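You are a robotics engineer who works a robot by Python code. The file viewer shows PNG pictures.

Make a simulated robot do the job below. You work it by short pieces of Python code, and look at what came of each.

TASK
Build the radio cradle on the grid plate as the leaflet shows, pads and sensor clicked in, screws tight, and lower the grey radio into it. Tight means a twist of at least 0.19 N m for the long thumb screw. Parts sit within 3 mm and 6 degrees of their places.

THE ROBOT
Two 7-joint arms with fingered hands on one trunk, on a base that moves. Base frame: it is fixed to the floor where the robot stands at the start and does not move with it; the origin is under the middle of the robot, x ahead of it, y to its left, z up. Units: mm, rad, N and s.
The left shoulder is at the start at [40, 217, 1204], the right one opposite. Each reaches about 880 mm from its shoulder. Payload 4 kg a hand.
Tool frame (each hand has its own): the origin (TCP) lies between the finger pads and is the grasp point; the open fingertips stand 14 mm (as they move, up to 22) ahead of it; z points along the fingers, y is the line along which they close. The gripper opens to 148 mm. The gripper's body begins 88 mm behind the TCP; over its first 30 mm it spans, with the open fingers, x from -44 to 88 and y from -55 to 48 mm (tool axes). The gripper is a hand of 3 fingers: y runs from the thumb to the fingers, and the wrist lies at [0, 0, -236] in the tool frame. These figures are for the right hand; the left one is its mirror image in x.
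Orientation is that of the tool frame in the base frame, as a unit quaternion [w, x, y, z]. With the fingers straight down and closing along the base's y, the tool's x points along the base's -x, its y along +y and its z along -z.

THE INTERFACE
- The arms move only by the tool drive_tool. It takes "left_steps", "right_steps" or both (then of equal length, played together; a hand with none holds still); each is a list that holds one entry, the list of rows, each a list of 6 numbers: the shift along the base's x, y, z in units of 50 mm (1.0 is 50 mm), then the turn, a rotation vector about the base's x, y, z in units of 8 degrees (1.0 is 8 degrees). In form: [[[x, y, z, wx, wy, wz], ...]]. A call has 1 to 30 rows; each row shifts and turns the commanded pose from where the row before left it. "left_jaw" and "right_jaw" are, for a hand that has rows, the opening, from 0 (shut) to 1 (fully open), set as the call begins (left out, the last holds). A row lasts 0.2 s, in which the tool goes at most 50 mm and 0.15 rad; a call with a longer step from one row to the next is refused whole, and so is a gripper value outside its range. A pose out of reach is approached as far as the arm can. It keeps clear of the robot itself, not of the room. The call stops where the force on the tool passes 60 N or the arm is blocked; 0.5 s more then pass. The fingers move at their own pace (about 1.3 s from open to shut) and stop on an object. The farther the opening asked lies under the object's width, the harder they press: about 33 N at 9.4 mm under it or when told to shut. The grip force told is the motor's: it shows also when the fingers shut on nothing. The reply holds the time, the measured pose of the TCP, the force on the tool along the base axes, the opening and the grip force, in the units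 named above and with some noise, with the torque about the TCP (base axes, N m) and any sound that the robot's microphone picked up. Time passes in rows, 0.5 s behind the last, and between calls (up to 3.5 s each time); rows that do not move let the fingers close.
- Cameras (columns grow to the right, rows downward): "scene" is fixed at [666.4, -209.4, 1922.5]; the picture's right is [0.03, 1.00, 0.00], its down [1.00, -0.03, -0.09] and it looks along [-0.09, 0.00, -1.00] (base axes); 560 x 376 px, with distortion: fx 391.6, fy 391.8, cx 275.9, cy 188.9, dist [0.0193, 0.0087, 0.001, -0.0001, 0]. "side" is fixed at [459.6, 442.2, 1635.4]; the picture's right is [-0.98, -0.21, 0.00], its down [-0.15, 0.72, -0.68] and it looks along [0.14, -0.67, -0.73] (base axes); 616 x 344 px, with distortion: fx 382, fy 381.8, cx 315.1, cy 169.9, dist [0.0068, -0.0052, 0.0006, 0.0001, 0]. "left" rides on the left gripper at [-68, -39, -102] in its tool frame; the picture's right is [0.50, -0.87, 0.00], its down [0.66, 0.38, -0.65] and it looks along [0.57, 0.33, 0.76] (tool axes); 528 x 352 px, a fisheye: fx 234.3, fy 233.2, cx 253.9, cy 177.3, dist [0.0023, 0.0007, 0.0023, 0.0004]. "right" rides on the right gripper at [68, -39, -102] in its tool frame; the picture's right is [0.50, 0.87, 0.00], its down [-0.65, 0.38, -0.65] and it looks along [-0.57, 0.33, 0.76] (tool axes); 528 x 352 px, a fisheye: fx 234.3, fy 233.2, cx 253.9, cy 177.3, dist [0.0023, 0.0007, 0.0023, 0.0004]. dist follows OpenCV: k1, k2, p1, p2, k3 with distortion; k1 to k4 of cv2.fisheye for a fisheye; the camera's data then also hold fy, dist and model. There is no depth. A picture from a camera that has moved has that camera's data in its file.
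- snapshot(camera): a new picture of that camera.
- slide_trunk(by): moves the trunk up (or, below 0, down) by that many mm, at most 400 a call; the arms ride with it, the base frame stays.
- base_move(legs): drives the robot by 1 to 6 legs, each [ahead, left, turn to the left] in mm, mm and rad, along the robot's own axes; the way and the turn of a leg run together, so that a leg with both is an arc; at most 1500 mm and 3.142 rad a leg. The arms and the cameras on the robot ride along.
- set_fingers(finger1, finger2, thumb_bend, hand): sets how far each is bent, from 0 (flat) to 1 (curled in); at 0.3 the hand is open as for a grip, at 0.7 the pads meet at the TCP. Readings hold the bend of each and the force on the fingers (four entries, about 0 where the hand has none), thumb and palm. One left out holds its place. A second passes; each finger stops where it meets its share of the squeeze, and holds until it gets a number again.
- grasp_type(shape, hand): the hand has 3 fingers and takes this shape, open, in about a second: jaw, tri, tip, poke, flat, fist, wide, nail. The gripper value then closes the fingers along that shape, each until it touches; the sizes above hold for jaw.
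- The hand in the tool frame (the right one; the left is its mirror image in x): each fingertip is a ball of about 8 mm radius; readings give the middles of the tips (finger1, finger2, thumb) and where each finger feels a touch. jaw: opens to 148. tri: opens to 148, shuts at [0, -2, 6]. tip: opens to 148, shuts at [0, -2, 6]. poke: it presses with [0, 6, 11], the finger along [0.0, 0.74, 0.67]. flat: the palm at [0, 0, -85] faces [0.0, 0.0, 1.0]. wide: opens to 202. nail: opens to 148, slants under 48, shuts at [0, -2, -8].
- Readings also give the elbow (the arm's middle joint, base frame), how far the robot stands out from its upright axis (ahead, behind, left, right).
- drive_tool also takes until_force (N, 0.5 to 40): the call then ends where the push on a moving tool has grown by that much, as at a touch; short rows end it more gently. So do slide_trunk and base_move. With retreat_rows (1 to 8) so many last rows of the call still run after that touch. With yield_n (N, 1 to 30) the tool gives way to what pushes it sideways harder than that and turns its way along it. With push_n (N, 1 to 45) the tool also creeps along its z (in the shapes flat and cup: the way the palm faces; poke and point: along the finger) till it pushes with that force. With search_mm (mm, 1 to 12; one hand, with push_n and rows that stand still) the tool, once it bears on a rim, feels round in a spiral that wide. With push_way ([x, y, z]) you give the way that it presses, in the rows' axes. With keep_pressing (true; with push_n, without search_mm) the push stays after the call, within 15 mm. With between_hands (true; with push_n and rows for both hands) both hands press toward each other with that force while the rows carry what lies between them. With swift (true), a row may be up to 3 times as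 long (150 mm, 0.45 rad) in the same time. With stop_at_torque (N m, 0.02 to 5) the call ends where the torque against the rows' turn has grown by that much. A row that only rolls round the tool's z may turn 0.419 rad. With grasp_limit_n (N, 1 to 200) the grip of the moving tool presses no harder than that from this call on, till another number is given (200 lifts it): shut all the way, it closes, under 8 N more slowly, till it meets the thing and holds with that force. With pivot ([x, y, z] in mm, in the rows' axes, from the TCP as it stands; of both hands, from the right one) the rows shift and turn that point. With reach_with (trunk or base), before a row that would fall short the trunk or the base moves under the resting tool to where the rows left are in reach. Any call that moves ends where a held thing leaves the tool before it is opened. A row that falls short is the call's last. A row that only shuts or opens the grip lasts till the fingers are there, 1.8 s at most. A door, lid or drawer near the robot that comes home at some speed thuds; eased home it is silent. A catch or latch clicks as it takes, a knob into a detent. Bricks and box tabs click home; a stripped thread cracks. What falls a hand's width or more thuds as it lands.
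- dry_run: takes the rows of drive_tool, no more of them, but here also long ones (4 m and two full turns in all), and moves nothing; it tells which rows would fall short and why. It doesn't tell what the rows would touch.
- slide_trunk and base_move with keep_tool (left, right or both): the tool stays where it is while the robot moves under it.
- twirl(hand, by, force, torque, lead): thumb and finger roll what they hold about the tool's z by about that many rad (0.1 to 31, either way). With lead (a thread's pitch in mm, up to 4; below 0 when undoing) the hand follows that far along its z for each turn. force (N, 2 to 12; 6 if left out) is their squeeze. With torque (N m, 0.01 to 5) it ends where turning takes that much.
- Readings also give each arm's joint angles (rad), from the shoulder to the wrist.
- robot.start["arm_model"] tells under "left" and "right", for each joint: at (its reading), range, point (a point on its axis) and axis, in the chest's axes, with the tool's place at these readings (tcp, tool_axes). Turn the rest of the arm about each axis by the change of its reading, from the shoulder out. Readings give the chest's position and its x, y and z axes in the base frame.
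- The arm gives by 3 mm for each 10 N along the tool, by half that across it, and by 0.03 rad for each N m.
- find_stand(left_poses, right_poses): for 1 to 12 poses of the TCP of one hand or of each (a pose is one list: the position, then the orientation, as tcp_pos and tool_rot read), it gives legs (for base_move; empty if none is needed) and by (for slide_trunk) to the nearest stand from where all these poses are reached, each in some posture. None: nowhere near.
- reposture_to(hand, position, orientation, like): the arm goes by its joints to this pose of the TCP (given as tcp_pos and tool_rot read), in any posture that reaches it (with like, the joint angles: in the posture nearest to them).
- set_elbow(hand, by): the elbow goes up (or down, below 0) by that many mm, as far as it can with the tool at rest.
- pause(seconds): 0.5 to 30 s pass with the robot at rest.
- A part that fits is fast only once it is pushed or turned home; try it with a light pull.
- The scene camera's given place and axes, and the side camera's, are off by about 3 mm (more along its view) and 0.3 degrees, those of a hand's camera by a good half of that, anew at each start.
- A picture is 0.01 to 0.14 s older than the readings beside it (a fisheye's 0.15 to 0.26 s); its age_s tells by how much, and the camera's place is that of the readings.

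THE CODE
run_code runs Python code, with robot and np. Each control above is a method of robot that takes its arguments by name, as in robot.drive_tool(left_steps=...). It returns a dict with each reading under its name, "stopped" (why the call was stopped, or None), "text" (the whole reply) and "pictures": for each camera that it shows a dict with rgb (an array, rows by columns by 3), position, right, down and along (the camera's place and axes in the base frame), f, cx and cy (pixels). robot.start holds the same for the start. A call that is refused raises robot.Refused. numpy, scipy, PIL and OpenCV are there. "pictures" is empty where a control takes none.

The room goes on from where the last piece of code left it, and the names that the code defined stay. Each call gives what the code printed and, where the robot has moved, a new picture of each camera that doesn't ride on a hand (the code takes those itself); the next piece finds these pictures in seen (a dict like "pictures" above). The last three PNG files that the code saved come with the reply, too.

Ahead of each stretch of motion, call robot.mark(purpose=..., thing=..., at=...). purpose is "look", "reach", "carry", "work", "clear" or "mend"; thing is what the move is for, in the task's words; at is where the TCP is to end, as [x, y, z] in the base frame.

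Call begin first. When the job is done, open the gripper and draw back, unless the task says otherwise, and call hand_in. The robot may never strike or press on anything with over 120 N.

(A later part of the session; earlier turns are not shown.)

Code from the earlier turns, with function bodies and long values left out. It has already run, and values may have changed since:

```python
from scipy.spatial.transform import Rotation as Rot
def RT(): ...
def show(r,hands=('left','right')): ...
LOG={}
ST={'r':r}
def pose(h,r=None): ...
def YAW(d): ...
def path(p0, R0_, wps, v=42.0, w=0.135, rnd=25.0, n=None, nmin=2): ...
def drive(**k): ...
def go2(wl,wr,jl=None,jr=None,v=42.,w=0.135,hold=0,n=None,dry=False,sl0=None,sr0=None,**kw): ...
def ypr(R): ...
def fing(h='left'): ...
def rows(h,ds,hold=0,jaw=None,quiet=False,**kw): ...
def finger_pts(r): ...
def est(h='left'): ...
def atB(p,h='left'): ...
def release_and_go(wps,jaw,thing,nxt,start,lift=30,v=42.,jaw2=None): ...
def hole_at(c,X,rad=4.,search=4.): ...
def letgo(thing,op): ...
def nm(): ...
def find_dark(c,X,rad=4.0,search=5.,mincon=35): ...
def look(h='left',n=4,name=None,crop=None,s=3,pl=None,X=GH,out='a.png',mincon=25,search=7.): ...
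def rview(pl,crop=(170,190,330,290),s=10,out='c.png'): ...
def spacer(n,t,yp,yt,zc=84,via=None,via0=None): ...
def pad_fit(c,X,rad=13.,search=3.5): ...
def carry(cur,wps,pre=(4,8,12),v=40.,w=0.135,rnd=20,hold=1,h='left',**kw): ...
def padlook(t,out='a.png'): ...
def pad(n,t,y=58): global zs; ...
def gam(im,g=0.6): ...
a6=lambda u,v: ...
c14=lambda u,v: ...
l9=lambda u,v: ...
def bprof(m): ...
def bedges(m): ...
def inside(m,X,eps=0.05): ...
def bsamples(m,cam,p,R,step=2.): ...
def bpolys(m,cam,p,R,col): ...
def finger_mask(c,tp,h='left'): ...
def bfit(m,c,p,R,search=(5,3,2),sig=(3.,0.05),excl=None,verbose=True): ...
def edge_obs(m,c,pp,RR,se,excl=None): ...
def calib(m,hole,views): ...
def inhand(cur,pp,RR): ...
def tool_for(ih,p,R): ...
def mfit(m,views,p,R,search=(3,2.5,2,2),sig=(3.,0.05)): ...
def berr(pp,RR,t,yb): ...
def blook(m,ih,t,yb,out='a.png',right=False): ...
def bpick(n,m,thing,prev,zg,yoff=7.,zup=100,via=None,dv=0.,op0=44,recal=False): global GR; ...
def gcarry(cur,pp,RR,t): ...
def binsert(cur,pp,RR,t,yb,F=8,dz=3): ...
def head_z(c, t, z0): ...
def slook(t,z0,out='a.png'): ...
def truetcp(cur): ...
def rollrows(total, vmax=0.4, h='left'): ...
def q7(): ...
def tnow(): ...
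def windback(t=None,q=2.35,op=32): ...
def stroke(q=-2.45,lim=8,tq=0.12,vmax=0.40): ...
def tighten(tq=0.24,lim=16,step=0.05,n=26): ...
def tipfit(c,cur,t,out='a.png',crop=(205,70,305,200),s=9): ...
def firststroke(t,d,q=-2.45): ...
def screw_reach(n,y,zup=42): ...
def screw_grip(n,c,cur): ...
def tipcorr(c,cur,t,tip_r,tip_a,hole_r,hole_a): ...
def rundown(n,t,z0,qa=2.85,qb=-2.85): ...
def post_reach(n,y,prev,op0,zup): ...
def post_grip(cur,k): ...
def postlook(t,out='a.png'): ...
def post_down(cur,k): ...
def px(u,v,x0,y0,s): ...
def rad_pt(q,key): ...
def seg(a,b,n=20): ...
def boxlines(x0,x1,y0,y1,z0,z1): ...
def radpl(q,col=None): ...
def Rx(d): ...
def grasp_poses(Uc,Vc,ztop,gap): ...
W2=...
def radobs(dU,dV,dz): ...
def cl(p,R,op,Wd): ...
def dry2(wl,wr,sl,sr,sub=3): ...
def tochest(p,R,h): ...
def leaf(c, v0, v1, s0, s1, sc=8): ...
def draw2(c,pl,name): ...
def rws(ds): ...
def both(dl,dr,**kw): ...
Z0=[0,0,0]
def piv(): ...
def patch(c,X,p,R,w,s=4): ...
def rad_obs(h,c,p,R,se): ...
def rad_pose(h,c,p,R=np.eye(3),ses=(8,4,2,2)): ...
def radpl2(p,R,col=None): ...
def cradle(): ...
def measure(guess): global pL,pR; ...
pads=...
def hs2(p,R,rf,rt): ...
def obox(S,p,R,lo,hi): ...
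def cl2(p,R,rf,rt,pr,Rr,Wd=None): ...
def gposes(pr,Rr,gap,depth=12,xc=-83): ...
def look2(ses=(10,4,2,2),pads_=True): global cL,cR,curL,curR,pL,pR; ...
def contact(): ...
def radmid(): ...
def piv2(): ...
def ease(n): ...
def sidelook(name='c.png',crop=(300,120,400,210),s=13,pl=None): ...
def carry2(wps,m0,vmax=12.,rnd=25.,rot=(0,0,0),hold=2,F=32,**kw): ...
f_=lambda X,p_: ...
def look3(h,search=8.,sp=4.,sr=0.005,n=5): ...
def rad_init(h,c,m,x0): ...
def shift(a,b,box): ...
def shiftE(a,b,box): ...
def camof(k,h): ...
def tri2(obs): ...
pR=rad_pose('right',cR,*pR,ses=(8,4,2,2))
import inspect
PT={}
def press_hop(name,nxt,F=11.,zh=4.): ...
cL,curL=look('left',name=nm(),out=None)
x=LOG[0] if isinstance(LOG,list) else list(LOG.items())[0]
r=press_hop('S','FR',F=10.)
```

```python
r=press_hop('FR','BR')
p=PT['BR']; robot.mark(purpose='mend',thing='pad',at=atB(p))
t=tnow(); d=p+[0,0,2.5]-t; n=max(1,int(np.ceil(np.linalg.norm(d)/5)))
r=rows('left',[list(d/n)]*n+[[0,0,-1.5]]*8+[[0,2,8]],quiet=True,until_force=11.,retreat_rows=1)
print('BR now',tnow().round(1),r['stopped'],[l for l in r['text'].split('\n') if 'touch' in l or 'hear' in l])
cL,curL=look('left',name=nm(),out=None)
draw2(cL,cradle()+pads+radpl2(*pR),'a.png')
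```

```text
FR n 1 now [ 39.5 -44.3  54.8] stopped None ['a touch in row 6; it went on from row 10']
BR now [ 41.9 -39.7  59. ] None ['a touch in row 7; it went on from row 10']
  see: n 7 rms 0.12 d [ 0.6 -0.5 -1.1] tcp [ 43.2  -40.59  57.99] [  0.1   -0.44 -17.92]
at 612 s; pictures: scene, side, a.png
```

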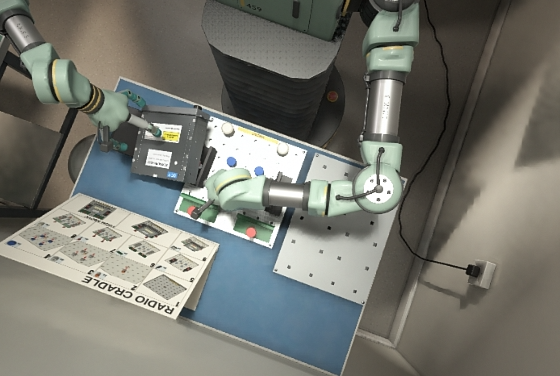

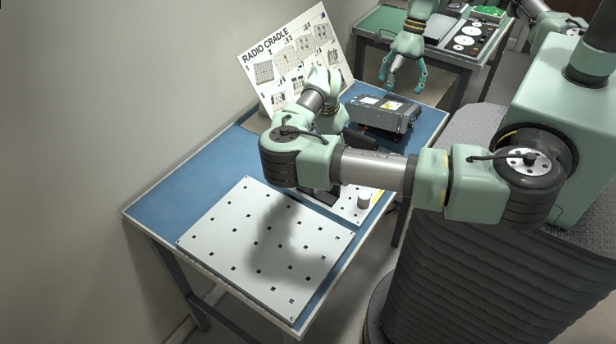

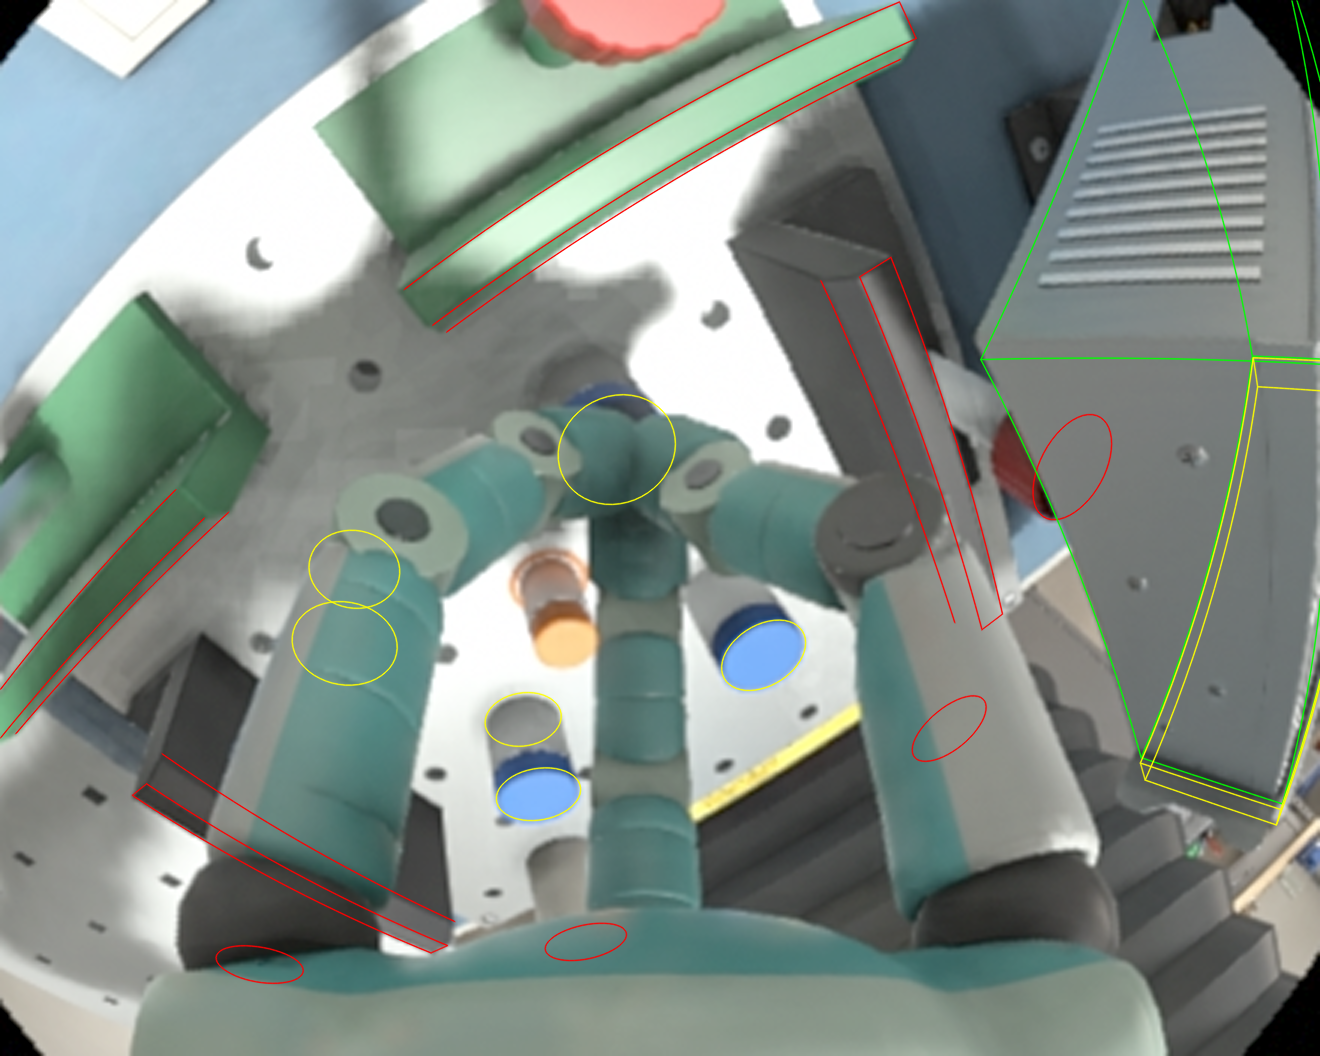

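```python
for k,v in W2.items(): print(k,v)
for r_ in (24,34,44,65,72): print(r_,finger_pts(r_)[::5].round(1).tolist())
```

```text
bkL ('b', -56, 56, 91, 103, 58)
bkR ('b', -56, 56, -103, -91, 58)
bkLf ('b', -56, 56, 91, 134, 10)
bkRf ('b', -56, 56, -134, -91, 10)
sL ('c', 0, 120, 13, 77.5)
sR ('c', 0, -120, 13, 77.5)
s2 ('c', 120, 80, 13, 77.5)
s3 ('c', 120, -80, 13, 77.5)
pL ('c', -120, 80, 16.5, 47)
pR ('c', -120, -80, 16.5, 47)
gL ('b', 85, 97, 22, 138, 51)
gR ('b', 85, 97, -138, -22, 51)
24 [[24.0, 6.0, 8.7], [31.5, -2.7, 9.8], [38.9, -11.4, 11.0], [44.8, -26.9, 11.8], [50.6, -42.4, 12.5], [44.3, -71.2, 13.2], [38.0, -100.0, 14.0]]
34 [[34.0, 6.0, 8.7], [39.9, -3.3, 9.8], [45.9, -12.6, 11.0], [49.8, -28.1, 11.8], [53.8, -43.7, 12.5], [45.9, -71.8, 13.2], [38.0, -100.0, 14.0]]
44 [[44.0, 6.0, 8.7], [48.1, -3.8, 9.8], [52.2, -13.7, 11.0], [54.2, -29.2, 11.8], [56.1, -44.8, 12.5], [47.1, -72.4, 13.2], [38.0, -100.0, 14.0]]
65 [[65.0, 6.0, 8.7], [65.3, -5.0, 9.8], [65.5, -15.9, 11.0], [63.2, -31.6, 11.8], [60.9, -47.2, 12.5], [49.5, -73.6, 13.2], [38.0, -100.0, 14.0]]
72 [[72.0, 6.0, 8.7], [71.0, -5.4, 9.8], [70.0, -16.7, 11.0], [66.2, -32.3, 11.8], [62.5, -48.0, 12.5], [50.3, -74.0, 13.2], [38.0, -100.0, 14.0]]
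at 612 s; pictures: none, as the robot has not moved
```

```python
cR,curR=look('right',name=nm(),out=None); pR=rad_pose('right',cR,*pR,ses=(6,3,2,2)); pL=(pR[0].copy(),pR[1].copy())
def radpose(mid,eul=(0,0,0)):
    R=Rot.from_euler('xyz',eul,degrees=True).as_matrix(); return np.array(mid,float)-R@np.array([-81.5,0,0]),R
sl=(tnow(),pose('left')[1]); sr=est('right')
for TH,RF,RTH in ((30,68,38),(34,68,34),(38,68,32)):
    print('--- TH',TH)
    for nm_,rp,gap in (('pick',pR,7),('pick',pR,0),('set',radpose([0,0,85]),0)):
        a,b=gposes(*rp,gap,depth=21,xc=-81.5)
        Sa=hs2(*a,RF,RTH); Sb=hs2(*b,RF,RTH); dd=(np.linalg.norm(Sa[:,None,:3]-Sb[None,:,:3],axis=2)-Sa[:,None,3]-Sb[None,:,3]).min()
        print(nm_,gap,a[0].round(1),b[0].round(1),cl2(*a,RF,RTH,*rp,W2),cl2(*b,RF,RTH,*rp,W2),'gap',dd.round(1),'lowest R',(Sb[:,2]-Sb[:,3]).min().round(1))
    seq=[gposes(*pR,7,21,-81.5),gposes(*pR,-6,21,-81.5),gposes(*radpose([-8,-205,158]),-6,21,-81.5),gposes(*radpose([0,0,158]),-6,21,-81.5),gposes(*radpose([0,0,85]),-6,21,-81.5),gposes(*radpose([0,0,85]),12,21,-81.5)]
    d=dry2([(sl[0]+[0,30,110],None)]+[s[0] for s in seq],[(sr[0]+[0,-20,0],None)]+[s[1] for s in seq],sl,sr,sub=4); print(d['text'][:700])
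```

```text
no pnp operands could not be broadcast together with shapes (0,2) (0,)  nominal [ -31.66 -256.98  147.97] [179.49  -0.51  21.58]
right n 10 med 0.33 lid middle [ -15.1 -208.2  104.6] rot xyz [25.88  3.28  9.64]
--- TH 30
pick 7 [ -24.8 -139.1  139.7] [  -5.2 -278.2   71.7] {'fing': 6.3, 'thumb': 6.3, 'ear': 11.9} {'fing': 6.3, 'thumb': 6.3, 'ear': 11.9} gap 63.3 lowest R 28.1
pick 0 [ -23.9 -145.4  136.6] [  -6.  -272.    74.7] {'fing': -0.7, 'thumb': 6.3, 'ear': 10.7} {'fing': -0.7, 'thumb': 6.3, 'ear': 10.7} gap 49.3 lowest R 31.2
set 0 [ 0.  71.1 86.2] [  0.  -71.1  86.2] {'bkL': -2.0, 'gL': 20.5, 'fing': -0.7, 'thumb': 6.3, 'ear': 10.7} {'bkR': -2.0, 'gR': 20.5, 'fing': -0.7, 'thumb': 6.3, 'ear': 10.7} gap 49.3 lowest R 55.3
every row is in reach
left fingertips at the last pose, as now bent (base frame): [[581.0, -227.0, 917.0], [571.0, -222.0, 918.0], [573.0, -231.0, 922.0]]
right fingertips at the last pose, as now bent (base frame): [[561.0, -423.0, 905.0], [455.0, -381.0, 905.0], [532.0, -340.0, 943.0]]
--- TH 34
pick 7 [ -24.8 -138.4  142. ] [  -4.7 -280.4   72.6] {'fing': 6.3, 'thumb': 8.3, 'ear': 11.9} {'fing': 6.3, 'thumb': 8.3, 'ear': 11.9} gap 75.3 lowest R 28.1
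pick 0 [ -23.9 -144.7  139. ] [  -5.6 -274.2   75.6] {'fing': -0.7, 'thumb': 8.3, 'ear': 10.9} {'fing': -0.7, 'thumb': 8.3, 'ear': 10.9} gap 61.3 lowest R 31.2
set 0 [ 0.  72.7 88. ] [  0.  -72.7  88. ] {'bkL': -2.0, 'gL': 20.5, 'fing': -0.7, 'thumb': 8.3, 'ear': 10.9} {'bkR': -2.0, 'gR': 20.5, 'fing': -0.7, 'thumb': 8.3, 'ear': 10.9} gap 61.3 lowest R 55.3
every row is in reach
left fingertips at the last pose, as now bent (base frame): [[582.0, -226.0, 918.0], [571.0, -222.0, 919.0], [574.0, -230.0, 924.0]]
right fingertips at the last pose, as now bent (base frame): [[561.0, -423.0, 905.0], [455.0, -381.0, 905.0], [531.0, -343.0, 948.0]]
--- TH 38
pick 7 [ -24.8 -137.6  144.3] [  -4.3 -282.7   73.3] {'fing': 6.3, 'thumb': 10.9, 'ear': 11.9} {'fing': 6.3, 'thumb': 10.9, 'ear': 11.9} gap 85.7 lowest R 28.1
pick 0 [ -23.9 -143.8  141.2] [  -5.2 -276.4   76.4] {'fing': -0.7, 'thumb': 10.9, 'ear': 11.0} {'fing': -0.7, 'thumb': 10.9, 'ear': 11.0} gap 71.7 lowest R 31.2
set 0 [ 0.  74.4 89.7] [  0.  -74.4  89.7] {'bkL': -2.0, 'gL': 20.5, 'fing': -0.7, 'thumb': 10.9, 'ear': 11.0} {'bkR': -2.0, 'gR': 20.5, 'fing': -0.7, 'thumb': 10.9, 'ear': 11.0} gap 71.7 lowest R 55.3
every row is in reach
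left fingertips at the last pose, as now bent (base frame): [[582.0, -225.0, 919.0], [572.0, -220.0, 920.0], [574.0, -229.0, 926.0]]
right fingertips at the last pose, as now bent (base frame): [[561.0, -423.0, 905.0], [455.0, -381.0, 905.0], [530.0, -346.0, 952.0]]
at 612 s; pictures: scene, side
```

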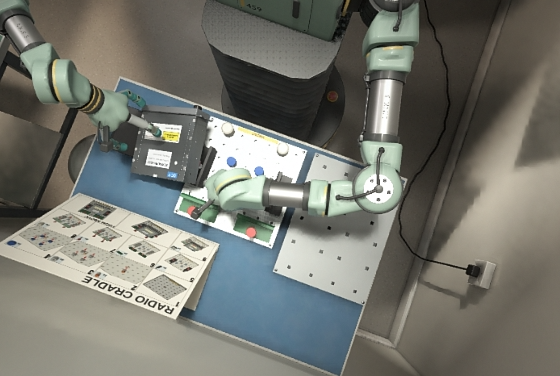

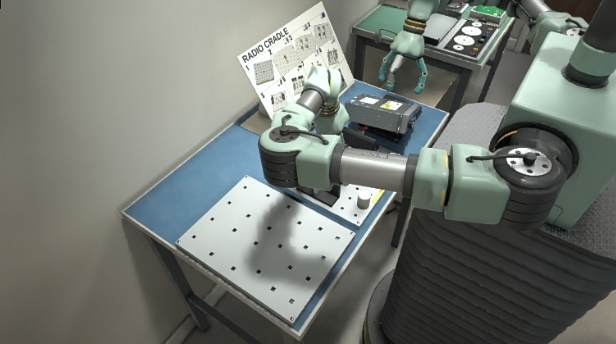

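```python
for TH,RF in ((22,65),(32,68)):
  print('TH',TH)
  for gap in (0,-8,-16,-24,-32,-40,-50,-60):
    rp=radpose([0,-100,158])
    a,b=gposes(*rp,gap,21,-81.5)
    seq=[gposes(*radpose([-8,-205,170]),20,21,-81.5),gposes(*rp,20,21,-81.5),(a,b)]
    d=dry2([(sl[0]+[0,30,110],None)]+[s[0] for s in seq],[(sr[0]+[0,-20,0],None)]+[s[1] for s in seq],sl,sr,sub=4)
    Sa=hs2(*a,7,3); Sb=hs2(*b,65,45); dd=(np.linalg.norm(Sa[:,None,:3]-Sb[None,:,:3],axis=2)-Sa[:,None,3]-Sb[None,:,3]).min()
    Sa=hs2(*a,82,82); Sb=hs2(*b,82,82); d2=(np.linalg.norm(Sa[:,None,:3]-Sb[None,:,:3],axis=2)-Sa[:,None,3]-Sb[None,:,3]).min()
    print(gap,'tcp dist',np.linalg.norm(a[0]-b[0]).round(0),'model gap',dd.round(1),'open',d2.round(1),d['text'].split('left fingertips')[0][:300].replace('\n',' | '))
```

```text
TH 22
0 tcp dist 139.0 model gap 56.0 open -19.9 every row is in reach | 
-8 tcp dist 123.0 model gap 40.2 open -21.9 every row is in reach | 
-16 tcp dist 107.0 model gap 24.4 open -22.0 every row is in reach | 
-24 tcp dist 91.0 model gap 8.5 open -23.3 every row is in reach | 
-32 tcp dist 75.0 model gap -7.3 open -24.7 every row is in reach | 
-40 tcp dist 59.0 model gap -22.2 open -23.7 every row is in reach | 
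-50 tcp dist 39.0 model gap -23.4 open -26.3 every row is in reach | 
-60 tcp dist 19.0 model gap -24.2 open -24.4 every row is in reach | 
TH 32
0 tcp dist 144.0 model gap 71.7 open -16.1 every row is in reach | 
-8 tcp dist 128.0 model gap 55.7 open -19.4 every row is in reach | 
-16 tcp dist 112.0 model gap 39.7 open -20.9 every row is in reach | 
-24 tcp dist 96.0 model gap 23.7 open -22.0 every row is in reach | 
-32 tcp dist 80.0 model gap 7.7 open -23.0 every row is in reach | 
-40 tcp dist 64.0 model gap -8.3 open -24.1 every row is in reach | 
-50 tcp dist 44.0 model gap -22.0 open -22.5 every row is in reach | 
-60 tcp dist 24.0 model gap -24.3 open -23.1 every row is in reach |
at 612 s; pictures: scene, side
```

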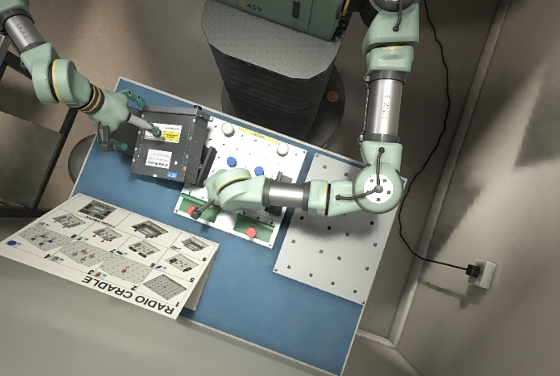

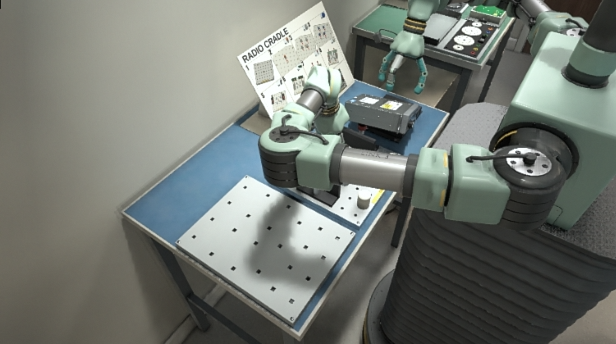

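```python
TH,RF=22,65
for D in (160,139,120,100,80,60,40,0):
    tgt=(sr[0]+[0,D,0],Rx(-22)@YAW(0))
    rl=[];a=sl
    for (p,R) in [(sl[0]+[0,30,110],sl[1]),(sr[0]+[0,200,0],tgt[1]),tgt]:
        for k in range(4): rl.append([*map(float,RT()@(p-a[0])/50/4),*map(float,RT()@Rot.from_matrix(R@a[1].T).as_rotvec()/np.radians(8)/4)])
        a=(p,R)
    d=robot.dry_run(left_steps=[rl])
    Sa=hs2(*tgt,7,3); Sb=hs2(*sr,65,45); dd=(np.linalg.norm(Sa[:,None,:3]-Sb[None,:,:3],axis=2)-Sa[:,None,3]-Sb[None,:,3]).min()
    print(D,'model gap',dd.round(1),d['text'].split('left fingertips')[0][:300].replace('\n',' | '))
```

```text
160 model gap 76.4 every row is in reach | 
139 model gap 55.6 every row is in reach | 
120 model gap 36.8 every row is in reach | 
100 model gap 17.1 every row is in reach | 
80 model gap -2.7 every row is in reach | 
60 model gap -21.7 every row is in reach | 
40 model gap -23.0 every row is in reach | 
0 model gap -25.4 every row is in reach |
at 612 s; pictures: scene, side
```

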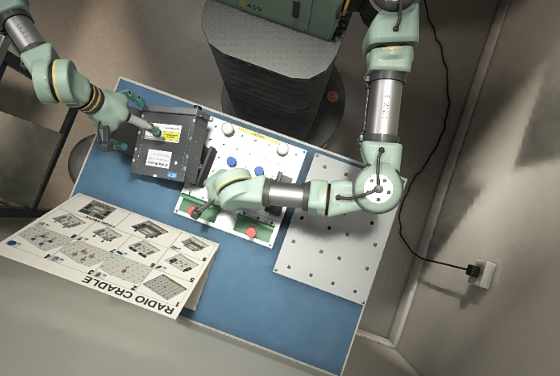

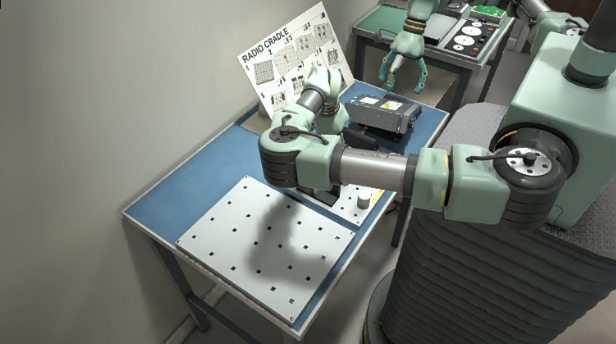

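```python
TH,RF,RTH=32,68,36
DEP=21;XC=-81.5
pLn=(pR[0]+np.array([3,0,-1.5]),pR[1])   # radio as seen in true plate frame
ga,_=gposes(*pLn,13,DEP,XC); _,gb=gposes(*pR,13,DEP,XC)
up=pR[1][:,2]; yy=pR[1][:,1]
sl=(tnow(),pose('left')[1]); sr=est('right')
wl=[(sl[0]+[-10,14,75],None),(ga[0]+[4,26,42],ga[1]),(ga[0],ga[1])]
wr=[(gb[0]+up*48-yy*6,gb[1]),(gb[0],gb[1])]
n=max(len(path(*sl,wl,30,0.11)[0]),len(path(*sr,wr,30,0.11)[0]))-1
PL,RL=path(*sl,wl,30,0.11,n=n); PR_,RR_=path(*sr,wr,30,0.11,n=n)
for k in range(n+1):
    rf=min(68,7+12*k); 
    Sa=hs2(PL[k],RL[k],rf,rf); Sb=hs2(PR_[k],RR_[k],65,45); dd=(np.linalg.norm(Sa[:,None,:3]-Sb[None,:,:3],axis=2)-Sa[:,None,3]-Sb[None,:,3]).min()
    print(k,PL[k].round(0),cl2(PL[k],RL[k],rf,rf,*pLn,W2),'slow',cl2(PL[k],RL[k],min(68,7+6*k),min(68,7+6*k),*pLn,W2)['fing'],'|',PR_[k].round(0),cl2(PR_[k],RR_[k],65,45,*pR,W2),'gap',dd.round(0))
```

```text
0 [ 42. -40.  59.] {'gR': 16.2, 'fing': 60.3, 'thumb': 21.4, 'ear': 142.9} slow 60.3 | [ -31. -255.  148.] {'fing': 36.6, 'thumb': 39.3, 'ear': 35.3} gap 150.0
1 [ 41. -38.  69.] {'gR': 15.8, 'fing': 62.9, 'thumb': 16.4, 'ear': 139.9} slow 59.6 | [ -29. -258.  146.] {'fing': 35.5, 'thumb': 40.3, 'ear': 34.4} gap 143.0
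2 [ 38. -34.  92.] {'fing': 66.7, 'thumb': 20.5, 'ear': 137.2} slow 59.6 | [ -25. -265.  141.] {'fing': 33.2, 'thumb': 43.0, 'ear': 32.2} gap 143.0
3 [ 34. -30. 118.] {'fing': 77.6, 'thumb': 27.1, 'ear': 135.2} slow 67.5 | [ -20. -273.  135.] {'fing': 30.6, 'thumb': 46.3, 'ear': 29.8} gap 148.0
4 [ 25. -37. 139.] {'fing': 82.5, 'thumb': 21.0, 'ear': 121.6} slow 70.4 | [ -15. -282.  129.] {'fing': 27.9, 'thumb': 49.5, 'ear': 28.0} gap 140.0
5 [ 13. -56. 153.] {'fing': 77.4, 'thumb': 14.2, 'ear': 97.9} slow 63.5 | [ -10. -290.  124.] {'fing': 25.3, 'thumb': 52.7, 'ear': 26.8} gap 118.0
6 [  0. -77. 166.] {'fing': 65.7, 'thumb': 29.0, 'ear': 76.1} slow 56.0 | [  -5. -298.  118.] {'fing': 24.8, 'thumb': 55.9, 'ear': 26.2} gap 106.0
7 [-12. -98. 176.] {'fing': 55.9, 'thumb': 42.4, 'ear': 55.0} slow 48.3 | [  -0. -305.  111.] {'fing': 24.9, 'thumb': 56.8, 'ear': 25.3} gap 97.0
8 [ -19. -116.  169.] {'fing': 39.6, 'thumb': 41.5, 'ear': 34.2} slow 34.1 | [  -0. -301.   96.] {'fing': 16.9, 'thumb': 43.3, 'ear': 18.2} gap 80.0
9 [ -22. -128.  150.] {'fing': 20.4, 'thumb': 29.7, 'ear': 18.1} slow 17.4 | [  -3. -290.   77.] {'fing': 12.2, 'thumb': 21.5, 'ear': 15.7} gap 59.0
10 [ -23. -133.  142.] {'fing': 12.3, 'thumb': 24.4, 'ear': 13.2} slow 11.9 | [  -4. -285.   70.] {'fing': 11.0, 'thumb': 12.2, 'ear': 15.3} gap 50.0
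at 612 s; pictures: none, as the robot has not moved
```

```python
robot.mark(purpose='mend',thing='grey radio',at=atB(ga[0]))
wl=[(sl[0]+[-10,20,88],None),(ga[0]+[4,26,44],ga[1]),(ga[0],ga[1])]
r=go2(wl,wr,jl=0.81,v=30,w=0.11,sl0=sl,sr0=sr)
fing('left'); fing('right')
assert r['stopped'] is None
r=robot.set_fingers(finger1=0.379,finger2=0.379,thumb_bend=0.55,hand='left'); ST['r']=r
r=robot.set_fingers(finger1=0.379,finger2=0.379,thumb_bend=0.55,hand='right'); ST['r']=r
show(r); fing('left'); fing('right')
pL=(pLn[0].copy(),pLn[1].copy())
look2(ses=(12,4,2,2))
```

```text
t 615.8 stopped: None
left T [ -24.4 -132.1  981.5] ypr [10.   2.2 -6.7] F [-0.7  0.9  0.7] M [ 0.01 -0.04  0.02] w 118.1 g 0.0 q [ 1.68  0.04 -1.66  1.64 -1.92  1.62 -0.29]
right T [  -4.6 -280.7  909.2] ypr [-177.5    9.7   57.3] F [ 0.   0.4 -0.1] M [-0.02  0.02 -0.03] w 81.0 g 0.0 q [ 1.1   1.05 -1.38  1.43 -1.18  1.54 -2.09]
   stops so far : 1, the hardest at 63 N
  tips [[-58.7, 33.6, 6.3], [59.4, 34.2, 5.8], [-0.1, -68.3, 6.1]] ff [0.0, 0.0, 0.0, 0.1, 0.1, 0.0]
  tips [[56.7, 31.1, 6.3], [-56.6, 31.8, 6.1], [-0.4, -44.7, 5.7]] ff [0.1, 0.0, 0.0, 0.0, 0.0, 0.0]
t 617.5 stopped: None
left T [ -24.4 -132.1  981.4] ypr [10.   2.2 -6.7] F [ 0.2  0.5 -0.4] M [-0.04  0.01 -0.01] w 76.2 g 0.0 q [ 1.68  0.04 -1.66  1.64 -1.92  1.62 -0.29]
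right T [  -4.8 -280.6  909.1] ypr [-177.4    9.7   57.3] F [-0.5  0.2 -0.5] M [-0.01  0.02  0.  ] w 76.5 g 0.0 q [ 1.1   1.05 -1.38  1.43 -1.18  1.54 -2.09]
  tips [[-58.7, 33.6, 6.3], [59.7, 34.5, 6.0], [0.1, -36.4, 6.7]] ff [0.0, 0.0, 0.1, 0.1, 0.0, 0.0]
  tips [[58.3, 34.4, 5.1], [-59.3, 33.7, 6.3], [0.4, -36.2, 6.3]] ff [0.0, 0.0, 0.0, 0.0, 0.0, 0.0]
  see: n 11 rms 0.07 d [ 0.6 -1.8  1.8] tcp [ -22.01 -134.98  141.69] [10.18  2.03 -6.67]
  no pnp operands could not be broadcast together with shapes (0,2) (0,)  nominal [  -4.16 -284.11   68.84] [-177.45    9.72   57.38]
left n 14 med 0.3 lid middle [ -10.5 -209.   103.6] rot xyz [25.06  2.58  9.41]
right n 12 med 0.18 lid middle [ -13.9 -209.5  103.1] rot xyz [25.41  2.45  9.41]
left tips in radio frame [[-25.3, 110.0, -21.0], [-143.7, 110.6, -19.7], [-83.5, 49.8, 15.7]] rel [  0.5   0.5 -31.3]
right tips in radio frame [[-24.7, -109.1, -22.2], [-142.3, -107.6, -21.5], [-82.1, -48.8, 15.3]] rel [179.6   0.5  32.4]
at 618 s; pictures: scene, side, a.png, b.png
```

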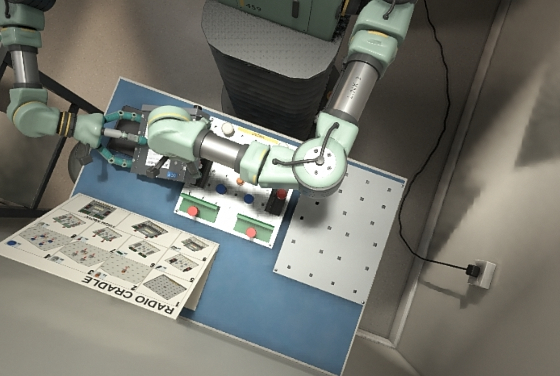

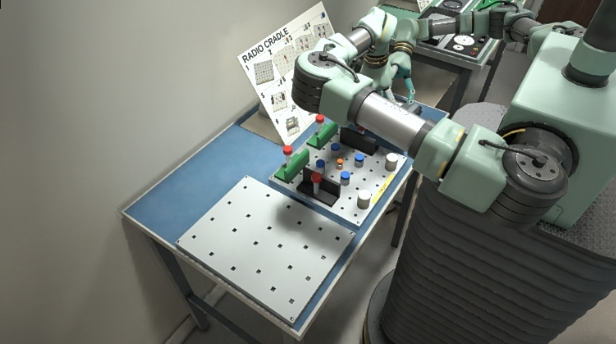

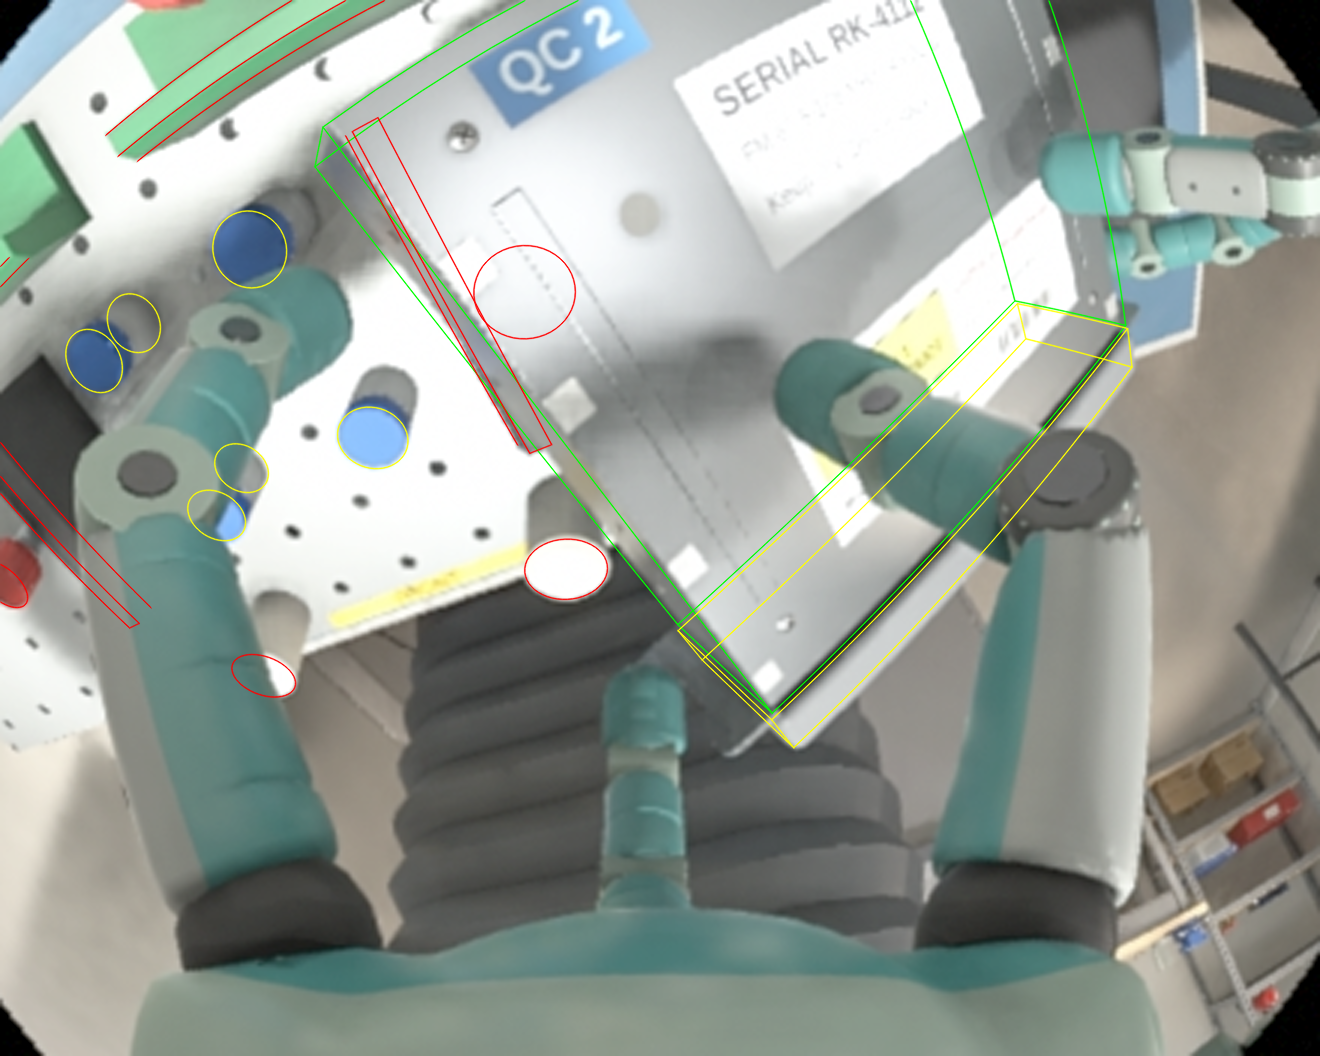

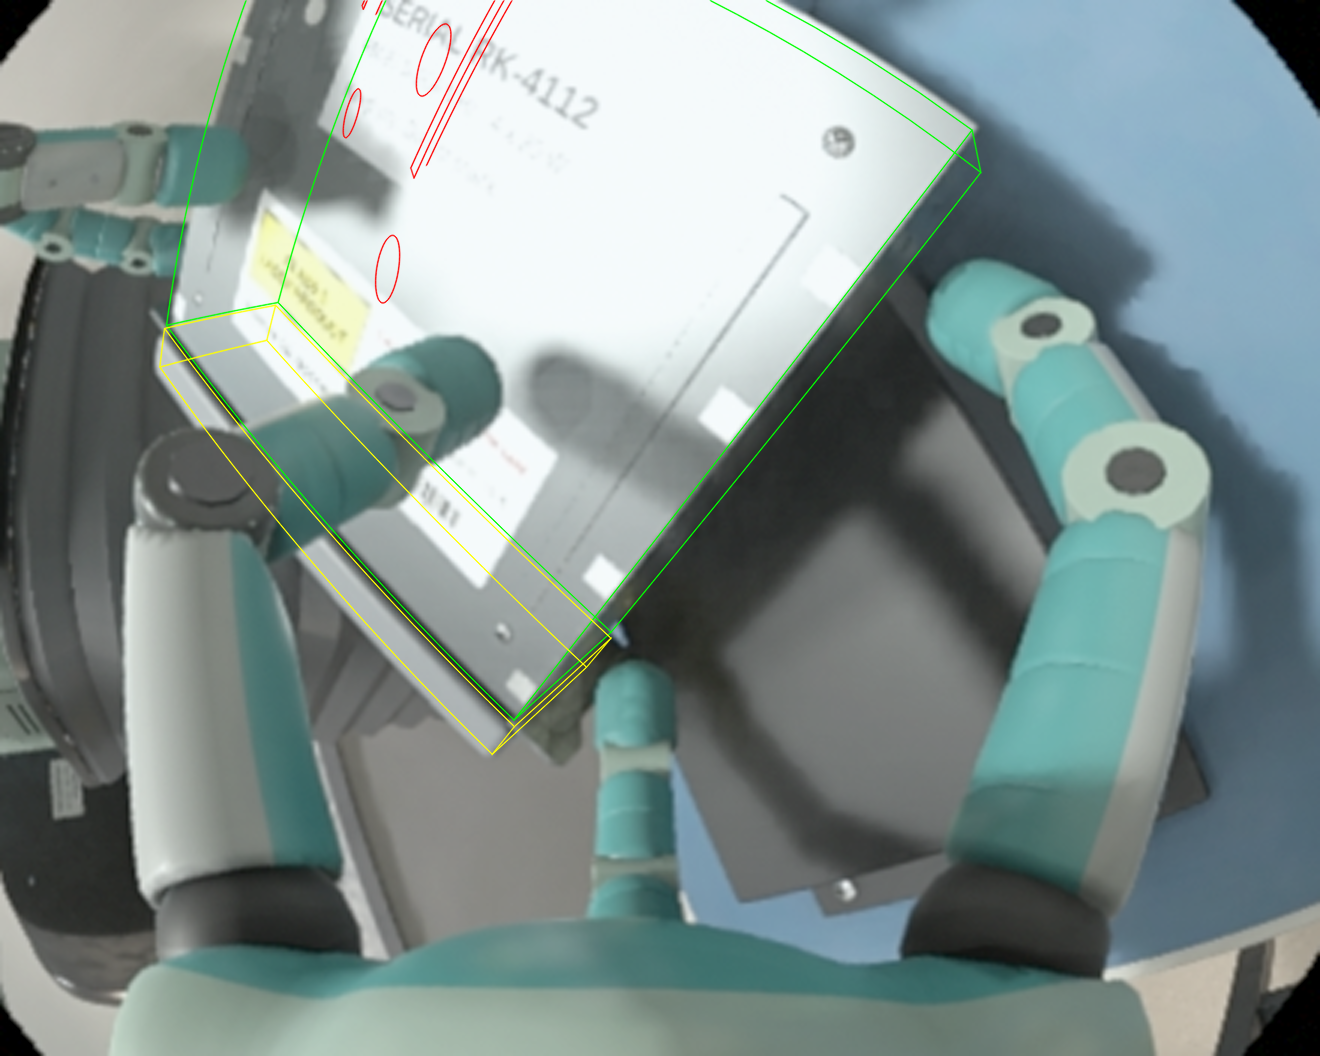

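```python
XC=-81
ga,_=gposes(*pL,2,DEP,XC); _,gb=gposes(*pR,2,DEP,XC)
def dlt(cur,tg): return np.r_[tg[0]-cur[0],np.degrees(Rot.from_matrix(tg[1]@cur[1].T).as_rotvec())]
dL=dlt((truetcp(curL),curL[1]),ga); dR=dlt(curR,gb); print(dL.round(1),dR.round(1))
robot.mark(purpose='reach',thing='grey radio',at=atB(ga[0]))
e=[0.4,0.4,0.2]
r=both([list(dL*k) for k in e],[list(dR*k) for k in e])
r=both([Z0]*14,[Z0]*14,between_hands=True,push_n=30)
look2(ses=(6,3,2,2)); contact()
```

```text
[ 3.9 -8.8 -5.  -0.6 -0.7 -0.4] [ 0.6  7.8  4.5 -0.3 -0.7 -0.1]
t 618.6 stopped: None
left T [ -21.  -141.5  974.6] ypr [ 9.6  1.7 -7. ] F [ 0.4  0.4 -0.3] M [0. 0. 0.] w 76.2 g 0.1 q [ 1.67  0.02 -1.67  1.61 -1.93  1.61 -0.3 ]
right T [  -3.5 -273.7  912.6] ypr [-177.     9.4   57.1] F [ 0.2  0.2 -0.8] M [-0.03  0.01  0.01] w 76.5 g 0.2 q [ 1.1   1.06 -1.37  1.46 -1.18  1.51 -2.05]
   stops so far : 1, the hardest at 63 N
  tips [[-58.7, 33.6, 6.3], [59.7, 34.5, 6.0], [0.1, -36.4, 6.7]] ff [0.0, 0.1, 0.0, 0.0, 0.0, 0.0]
  tips [[58.3, 34.4, 5.1], [-59.3, 33.7, 6.3], [0.4, -36.2, 6.3]] ff [0.0, 0.0, 0.0, 0.0, 0.0, 0.1]
t 621.8 stopped: None
left T [ -19.4 -153.7  971.1] ypr [10.1  2.  -5.2] F [-2.6 23.3 13.9] M [ 0.75  0.26 -0.04] w 80.4 g 13.8 q [ 1.68 -0.04 -1.69  1.53 -1.92  1.63 -0.32]
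right T [  -4.1 -269.   916.4] ypr [-176.9    8.8   54.9] F [  1.8 -24.6  -9.5] M [-0.71 -0.15  0.09] w 79.3 g 12.9 q [ 1.12  1.06 -1.37  1.51 -1.21  1.48 -1.98]
   left_mean force : [5.39, 18.82, 12.13]
   left_touch : [[-61.6, 34.2, 8.9], [60.4, 35.6, 10.5], None]
   right_mean force : [-5.02, -17.9, -6.49]
   right_touch : [[63.3, 32.5, 10.8], [-63.1, 32.9, 10.4], None]
   stops so far : 1, the hardest at 63 N
  tips [[-61.0, 37.8, 6.2], [59.1, 39.7, 6.2], [0.1, -36.4, 6.7]] ff [13.1, 13.8, 0.0, 0.0, 0.1, 0.1]
  tips [[59.8, 36.9, 6.0], [-59.8, 37.4, 5.2], [0.4, -36.2, 6.3]] ff [12.5, 13.8, 0.2, 0.0, 0.0, 0.1]
  see: n 12 rms 0.08 d [ 1.2 -2.2  1.1] tcp [ -15.88 -156.49  132.38] [10.17  1.83 -5.28]
  no pnp operands could not be broadcast together with shapes (0,2) (0,)  nominal [  -4.93 -272.65   77.41] [-177.07    8.86   54.84]
left n 14 med 0.2 lid middle [  -9.8 -211.6  103. ] rot xyz [24.61  2.49  9.1 ]
right n 14 med 0.15 lid middle [ -13.6 -211.5  103.6] rot xyz [24.91  2.57  9.09]
left tips in radio frame [[-20.9, 93.5, -21.1], [-141.0, 93.7, -20.8], [-80.8, 28.0, 15.6]] rel [  0.9   0.2 -29.5]
right tips in radio frame [[-21.7, -96.0, -21.7], [-141.3, -96.5, -21.2], [-80.8, -32.6, 15.1]] rel [179.8  -0.1  30.4]
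left touch-tip [[-0.6, -3.6, 2.7], [1.3, -4.1, 4.3], None] F in radio frame [ 0.7 22.8  2.9]
right touch-tip [[3.5, -4.4, 4.8], [-3.3, -4.5, 5.2], None] F in radio frame [ -0.7 -19.6   1.8]
at 622 s; pictures: scene, side, a.png, b.png
```

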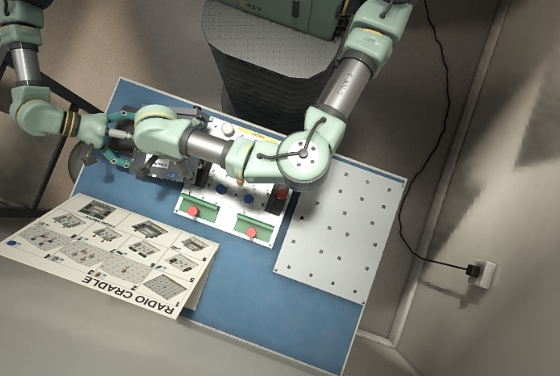

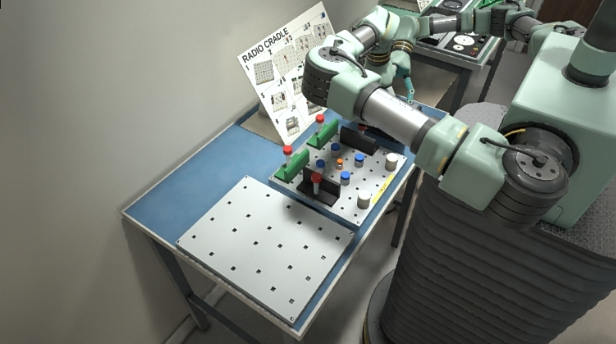

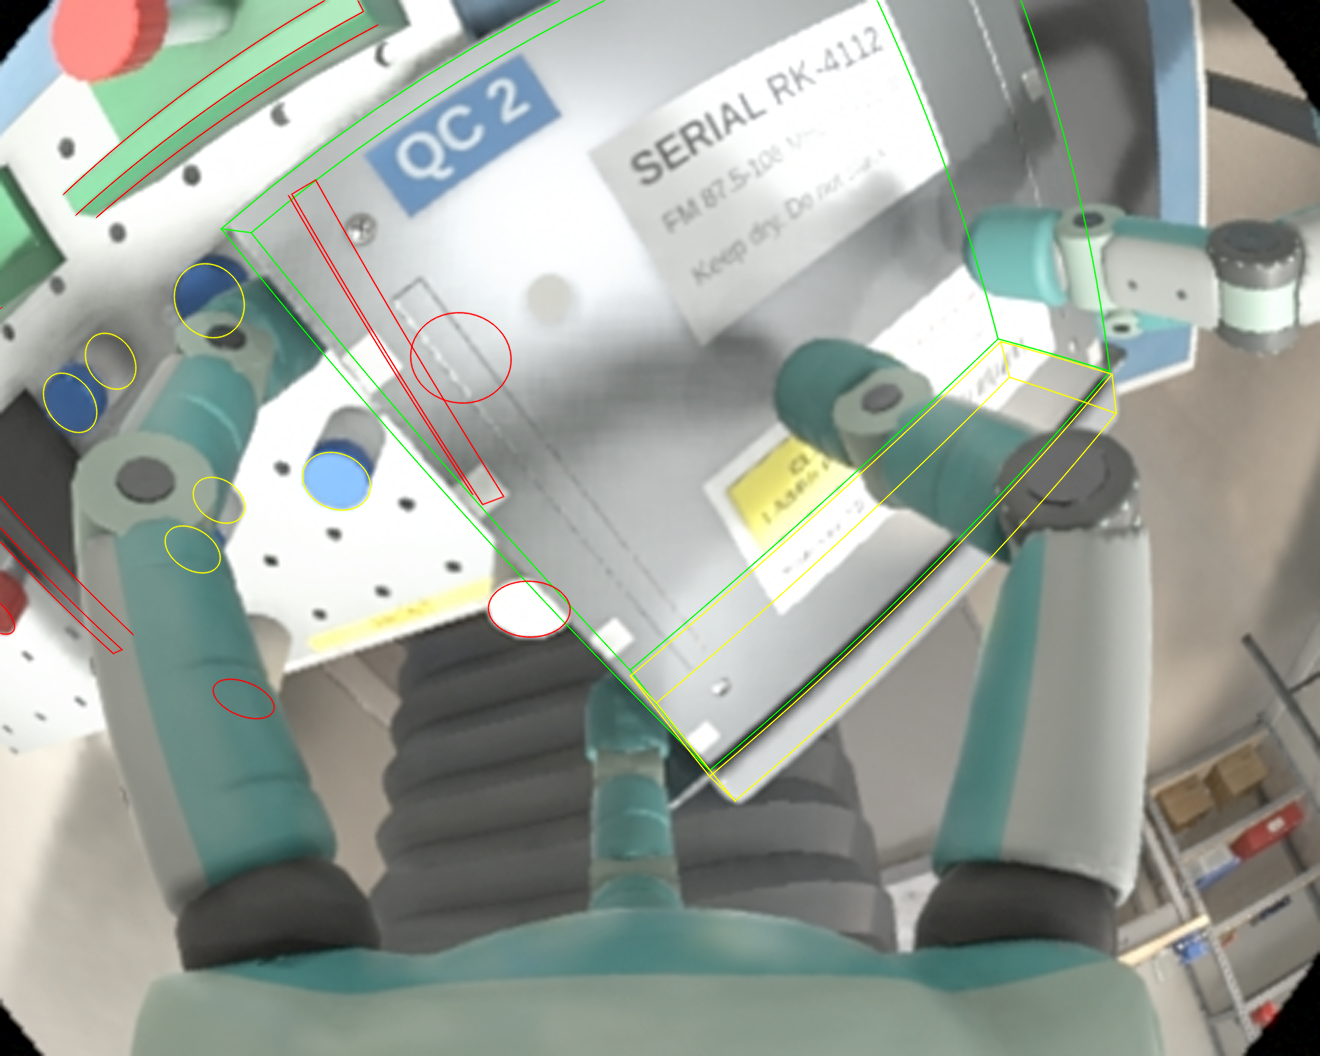

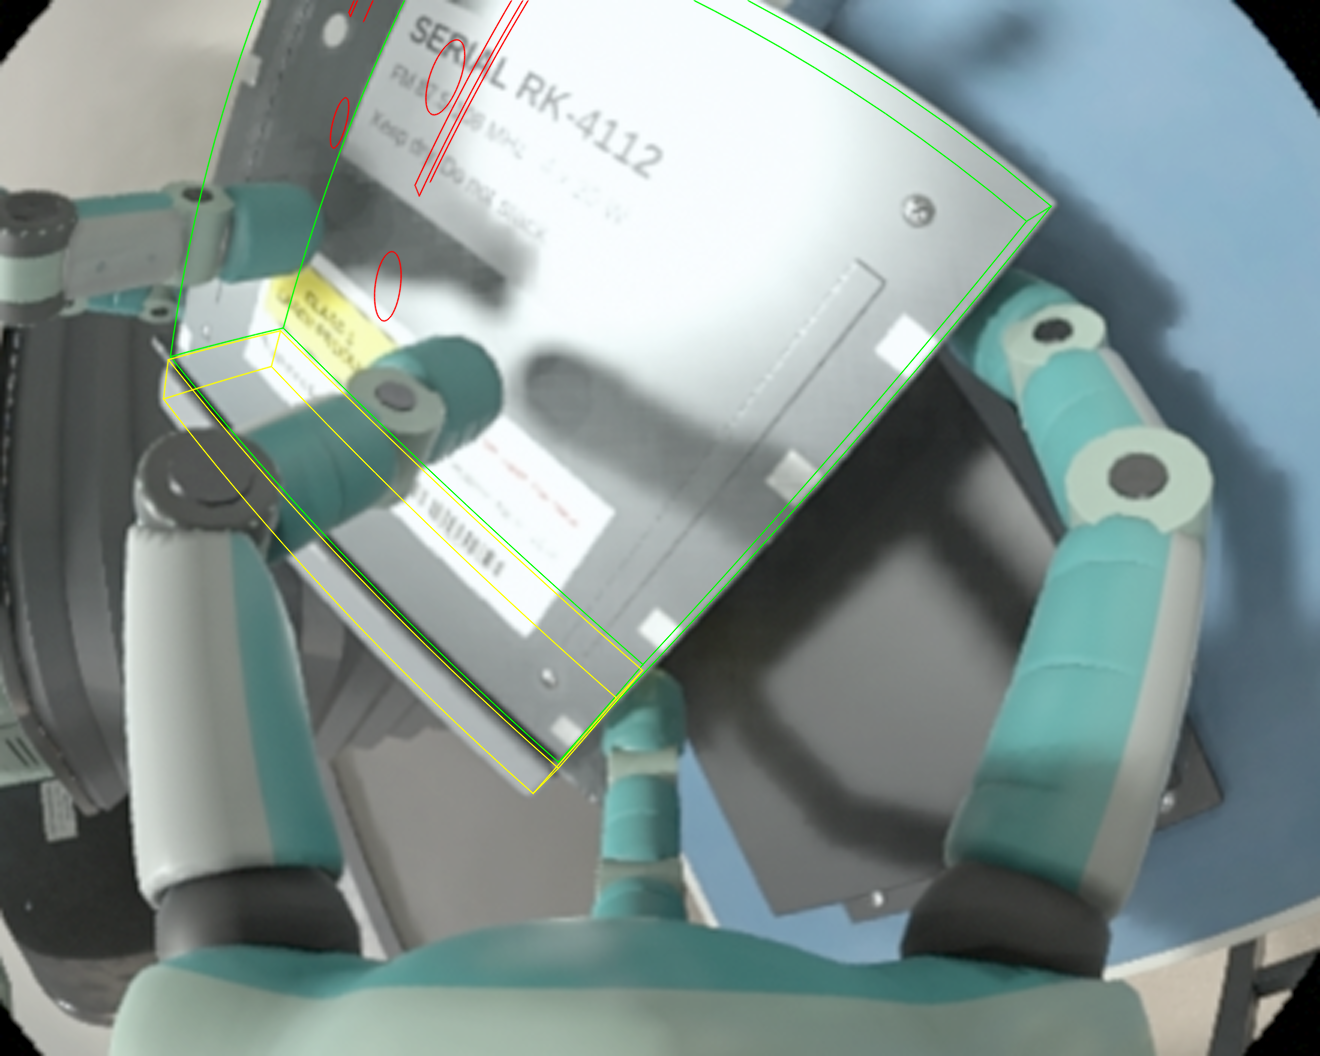

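```python
FSQ=30
def state():
    global cL,curL,cR,curR,pL,pR
    # predict the radio from the hands' motion, then measure
    nl=(tnow(),pose('left')[1]); nr=est('right')
    for h,now in (('left',nl),('right',nr)):
        p0,R0=HOLD[h]; P=pL if h=='left' else pR
        A=now[1]@R0.T; q=(now[0]+A@(P[0]-p0),A@P[1])
        if h=='left': pL=q
        else: pR=q
    look2(ses=(8,3,2,2)); keep(); contact()
def keep():
    global HOLD
    HOLD={'left':(tnow(),pose('left')[1]),'right':est('right')}
keep()
def mv2(ds,hold=2,**kw):
    ds=ds+[Z0]*hold
    return both(ds,ds,between_hands=True,push_n=FSQ,pivot=piv2(),**kw)
robot.mark(purpose='carry',thing='grey radio',at=atB([0,70,88]))
rv=-np.degrees(Rot.from_matrix(pL[1]).as_rotvec())*0.5-np.degrees(Rot.from_matrix(pR[1]).as_rotvec())*0.5; print(rv)
ds=[[0,0,1,0,0,0],[0,0,2,0,0,0],[0,0,2.5,0,0,0]]+[[0,0,2.0,*(rv*0.03)]]*8+[[0,0,1.0,*(rv*0.015)]]
r=mv2(ds); state()
```

```text
[-24.5   -4.45  -8.41]
t 625.3 stopped: None
left T [ -16.7 -149.3  984.6] ypr [  8.    1.3 -11. ] F [-2.1 25.9  2.9] M [ 0.46  0.04 -0.14] w 79.7 g 11.6 q [ 1.66  0.04 -1.63  1.63 -1.92  1.56 -0.31]
right T [  -6.2 -269.6  944.9] ypr [-177.4    6.5   48.9] F [  2.  -24.  -14.7] M [-0.6  -0.23  0.15] w 81.0 g 14.5 q [ 1.2   1.12 -1.37  1.66 -1.3   1.43 -1.77]
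   left_mean force : [7.15, 24.3, 2.73]
   left_touch : [[-62.0, 33.2, 8.3], [60.9, 35.5, 10.1], None]
   right_mean force : [-7.34, -24.28, -14.51]
   right_touch : [[62.5, 33.9, 9.8], [-62.2, 36.0, 11.4], None]
   stops so far : 1, the hardest at 63 N
  tips [[-61.0, 37.0, 5.6], [59.3, 39.2, 5.9], [0.1, -36.4, 6.7]] ff [11.7, 13.0, 0.0, 0.0, 0.0, 0.0]
  tips [[61.5, 37.9, 6.0], [-59.0, 39.1, 6.2], [0.4, -36.2, 6.3]] ff [13.0, 15.3, 0.0, 0.1, 0.0, 0.1]
  see: n 12 rms 0.1 d [ 1.  -1.7  2.1] tcp [ -14.06 -152.38  145.99] [  8.11   1.27 -11.04]
  no pnp operands could not be broadcast together with shapes (0,2) (0,)  nominal [  -7.54 -273.32  105.16] [-177.51    6.56   48.9 ]
left n 14 med 0.14 lid middle [  -9.3 -210.9  122.2] rot xyz [18.37  2.02  6.69]
right n 14 med 0.15 lid middle [ -14.  -210.4  122.6] rot xyz [18.81  2.15  6.85]
left tips in radio frame [[-21.3, 94.0, -20.1], [-141.6, 94.2, -19.2], [-80.9, 28.6, 15.9]] rel [  1.2   0.6 -29.2]
right tips in radio frame [[-20.7, -95.6, -20.7], [-141.2, -95.8, -21.1], [-81.3, -31.1, 16.7]] rel [179.6  -0.   30.4]
left touch-tip [[-1.0, -3.8, 2.7], [1.6, -3.7, 4.2], None] F in radio frame [ 0.6 24.9 -5.4]
right touch-tip [[1.0, -4.0, 3.8], [-3.2, -3.1, 5.2], None] F in radio frame [ -0.3 -28.6  -5.8]
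at 625 s; pictures: scene, side, a.png, b.png
```

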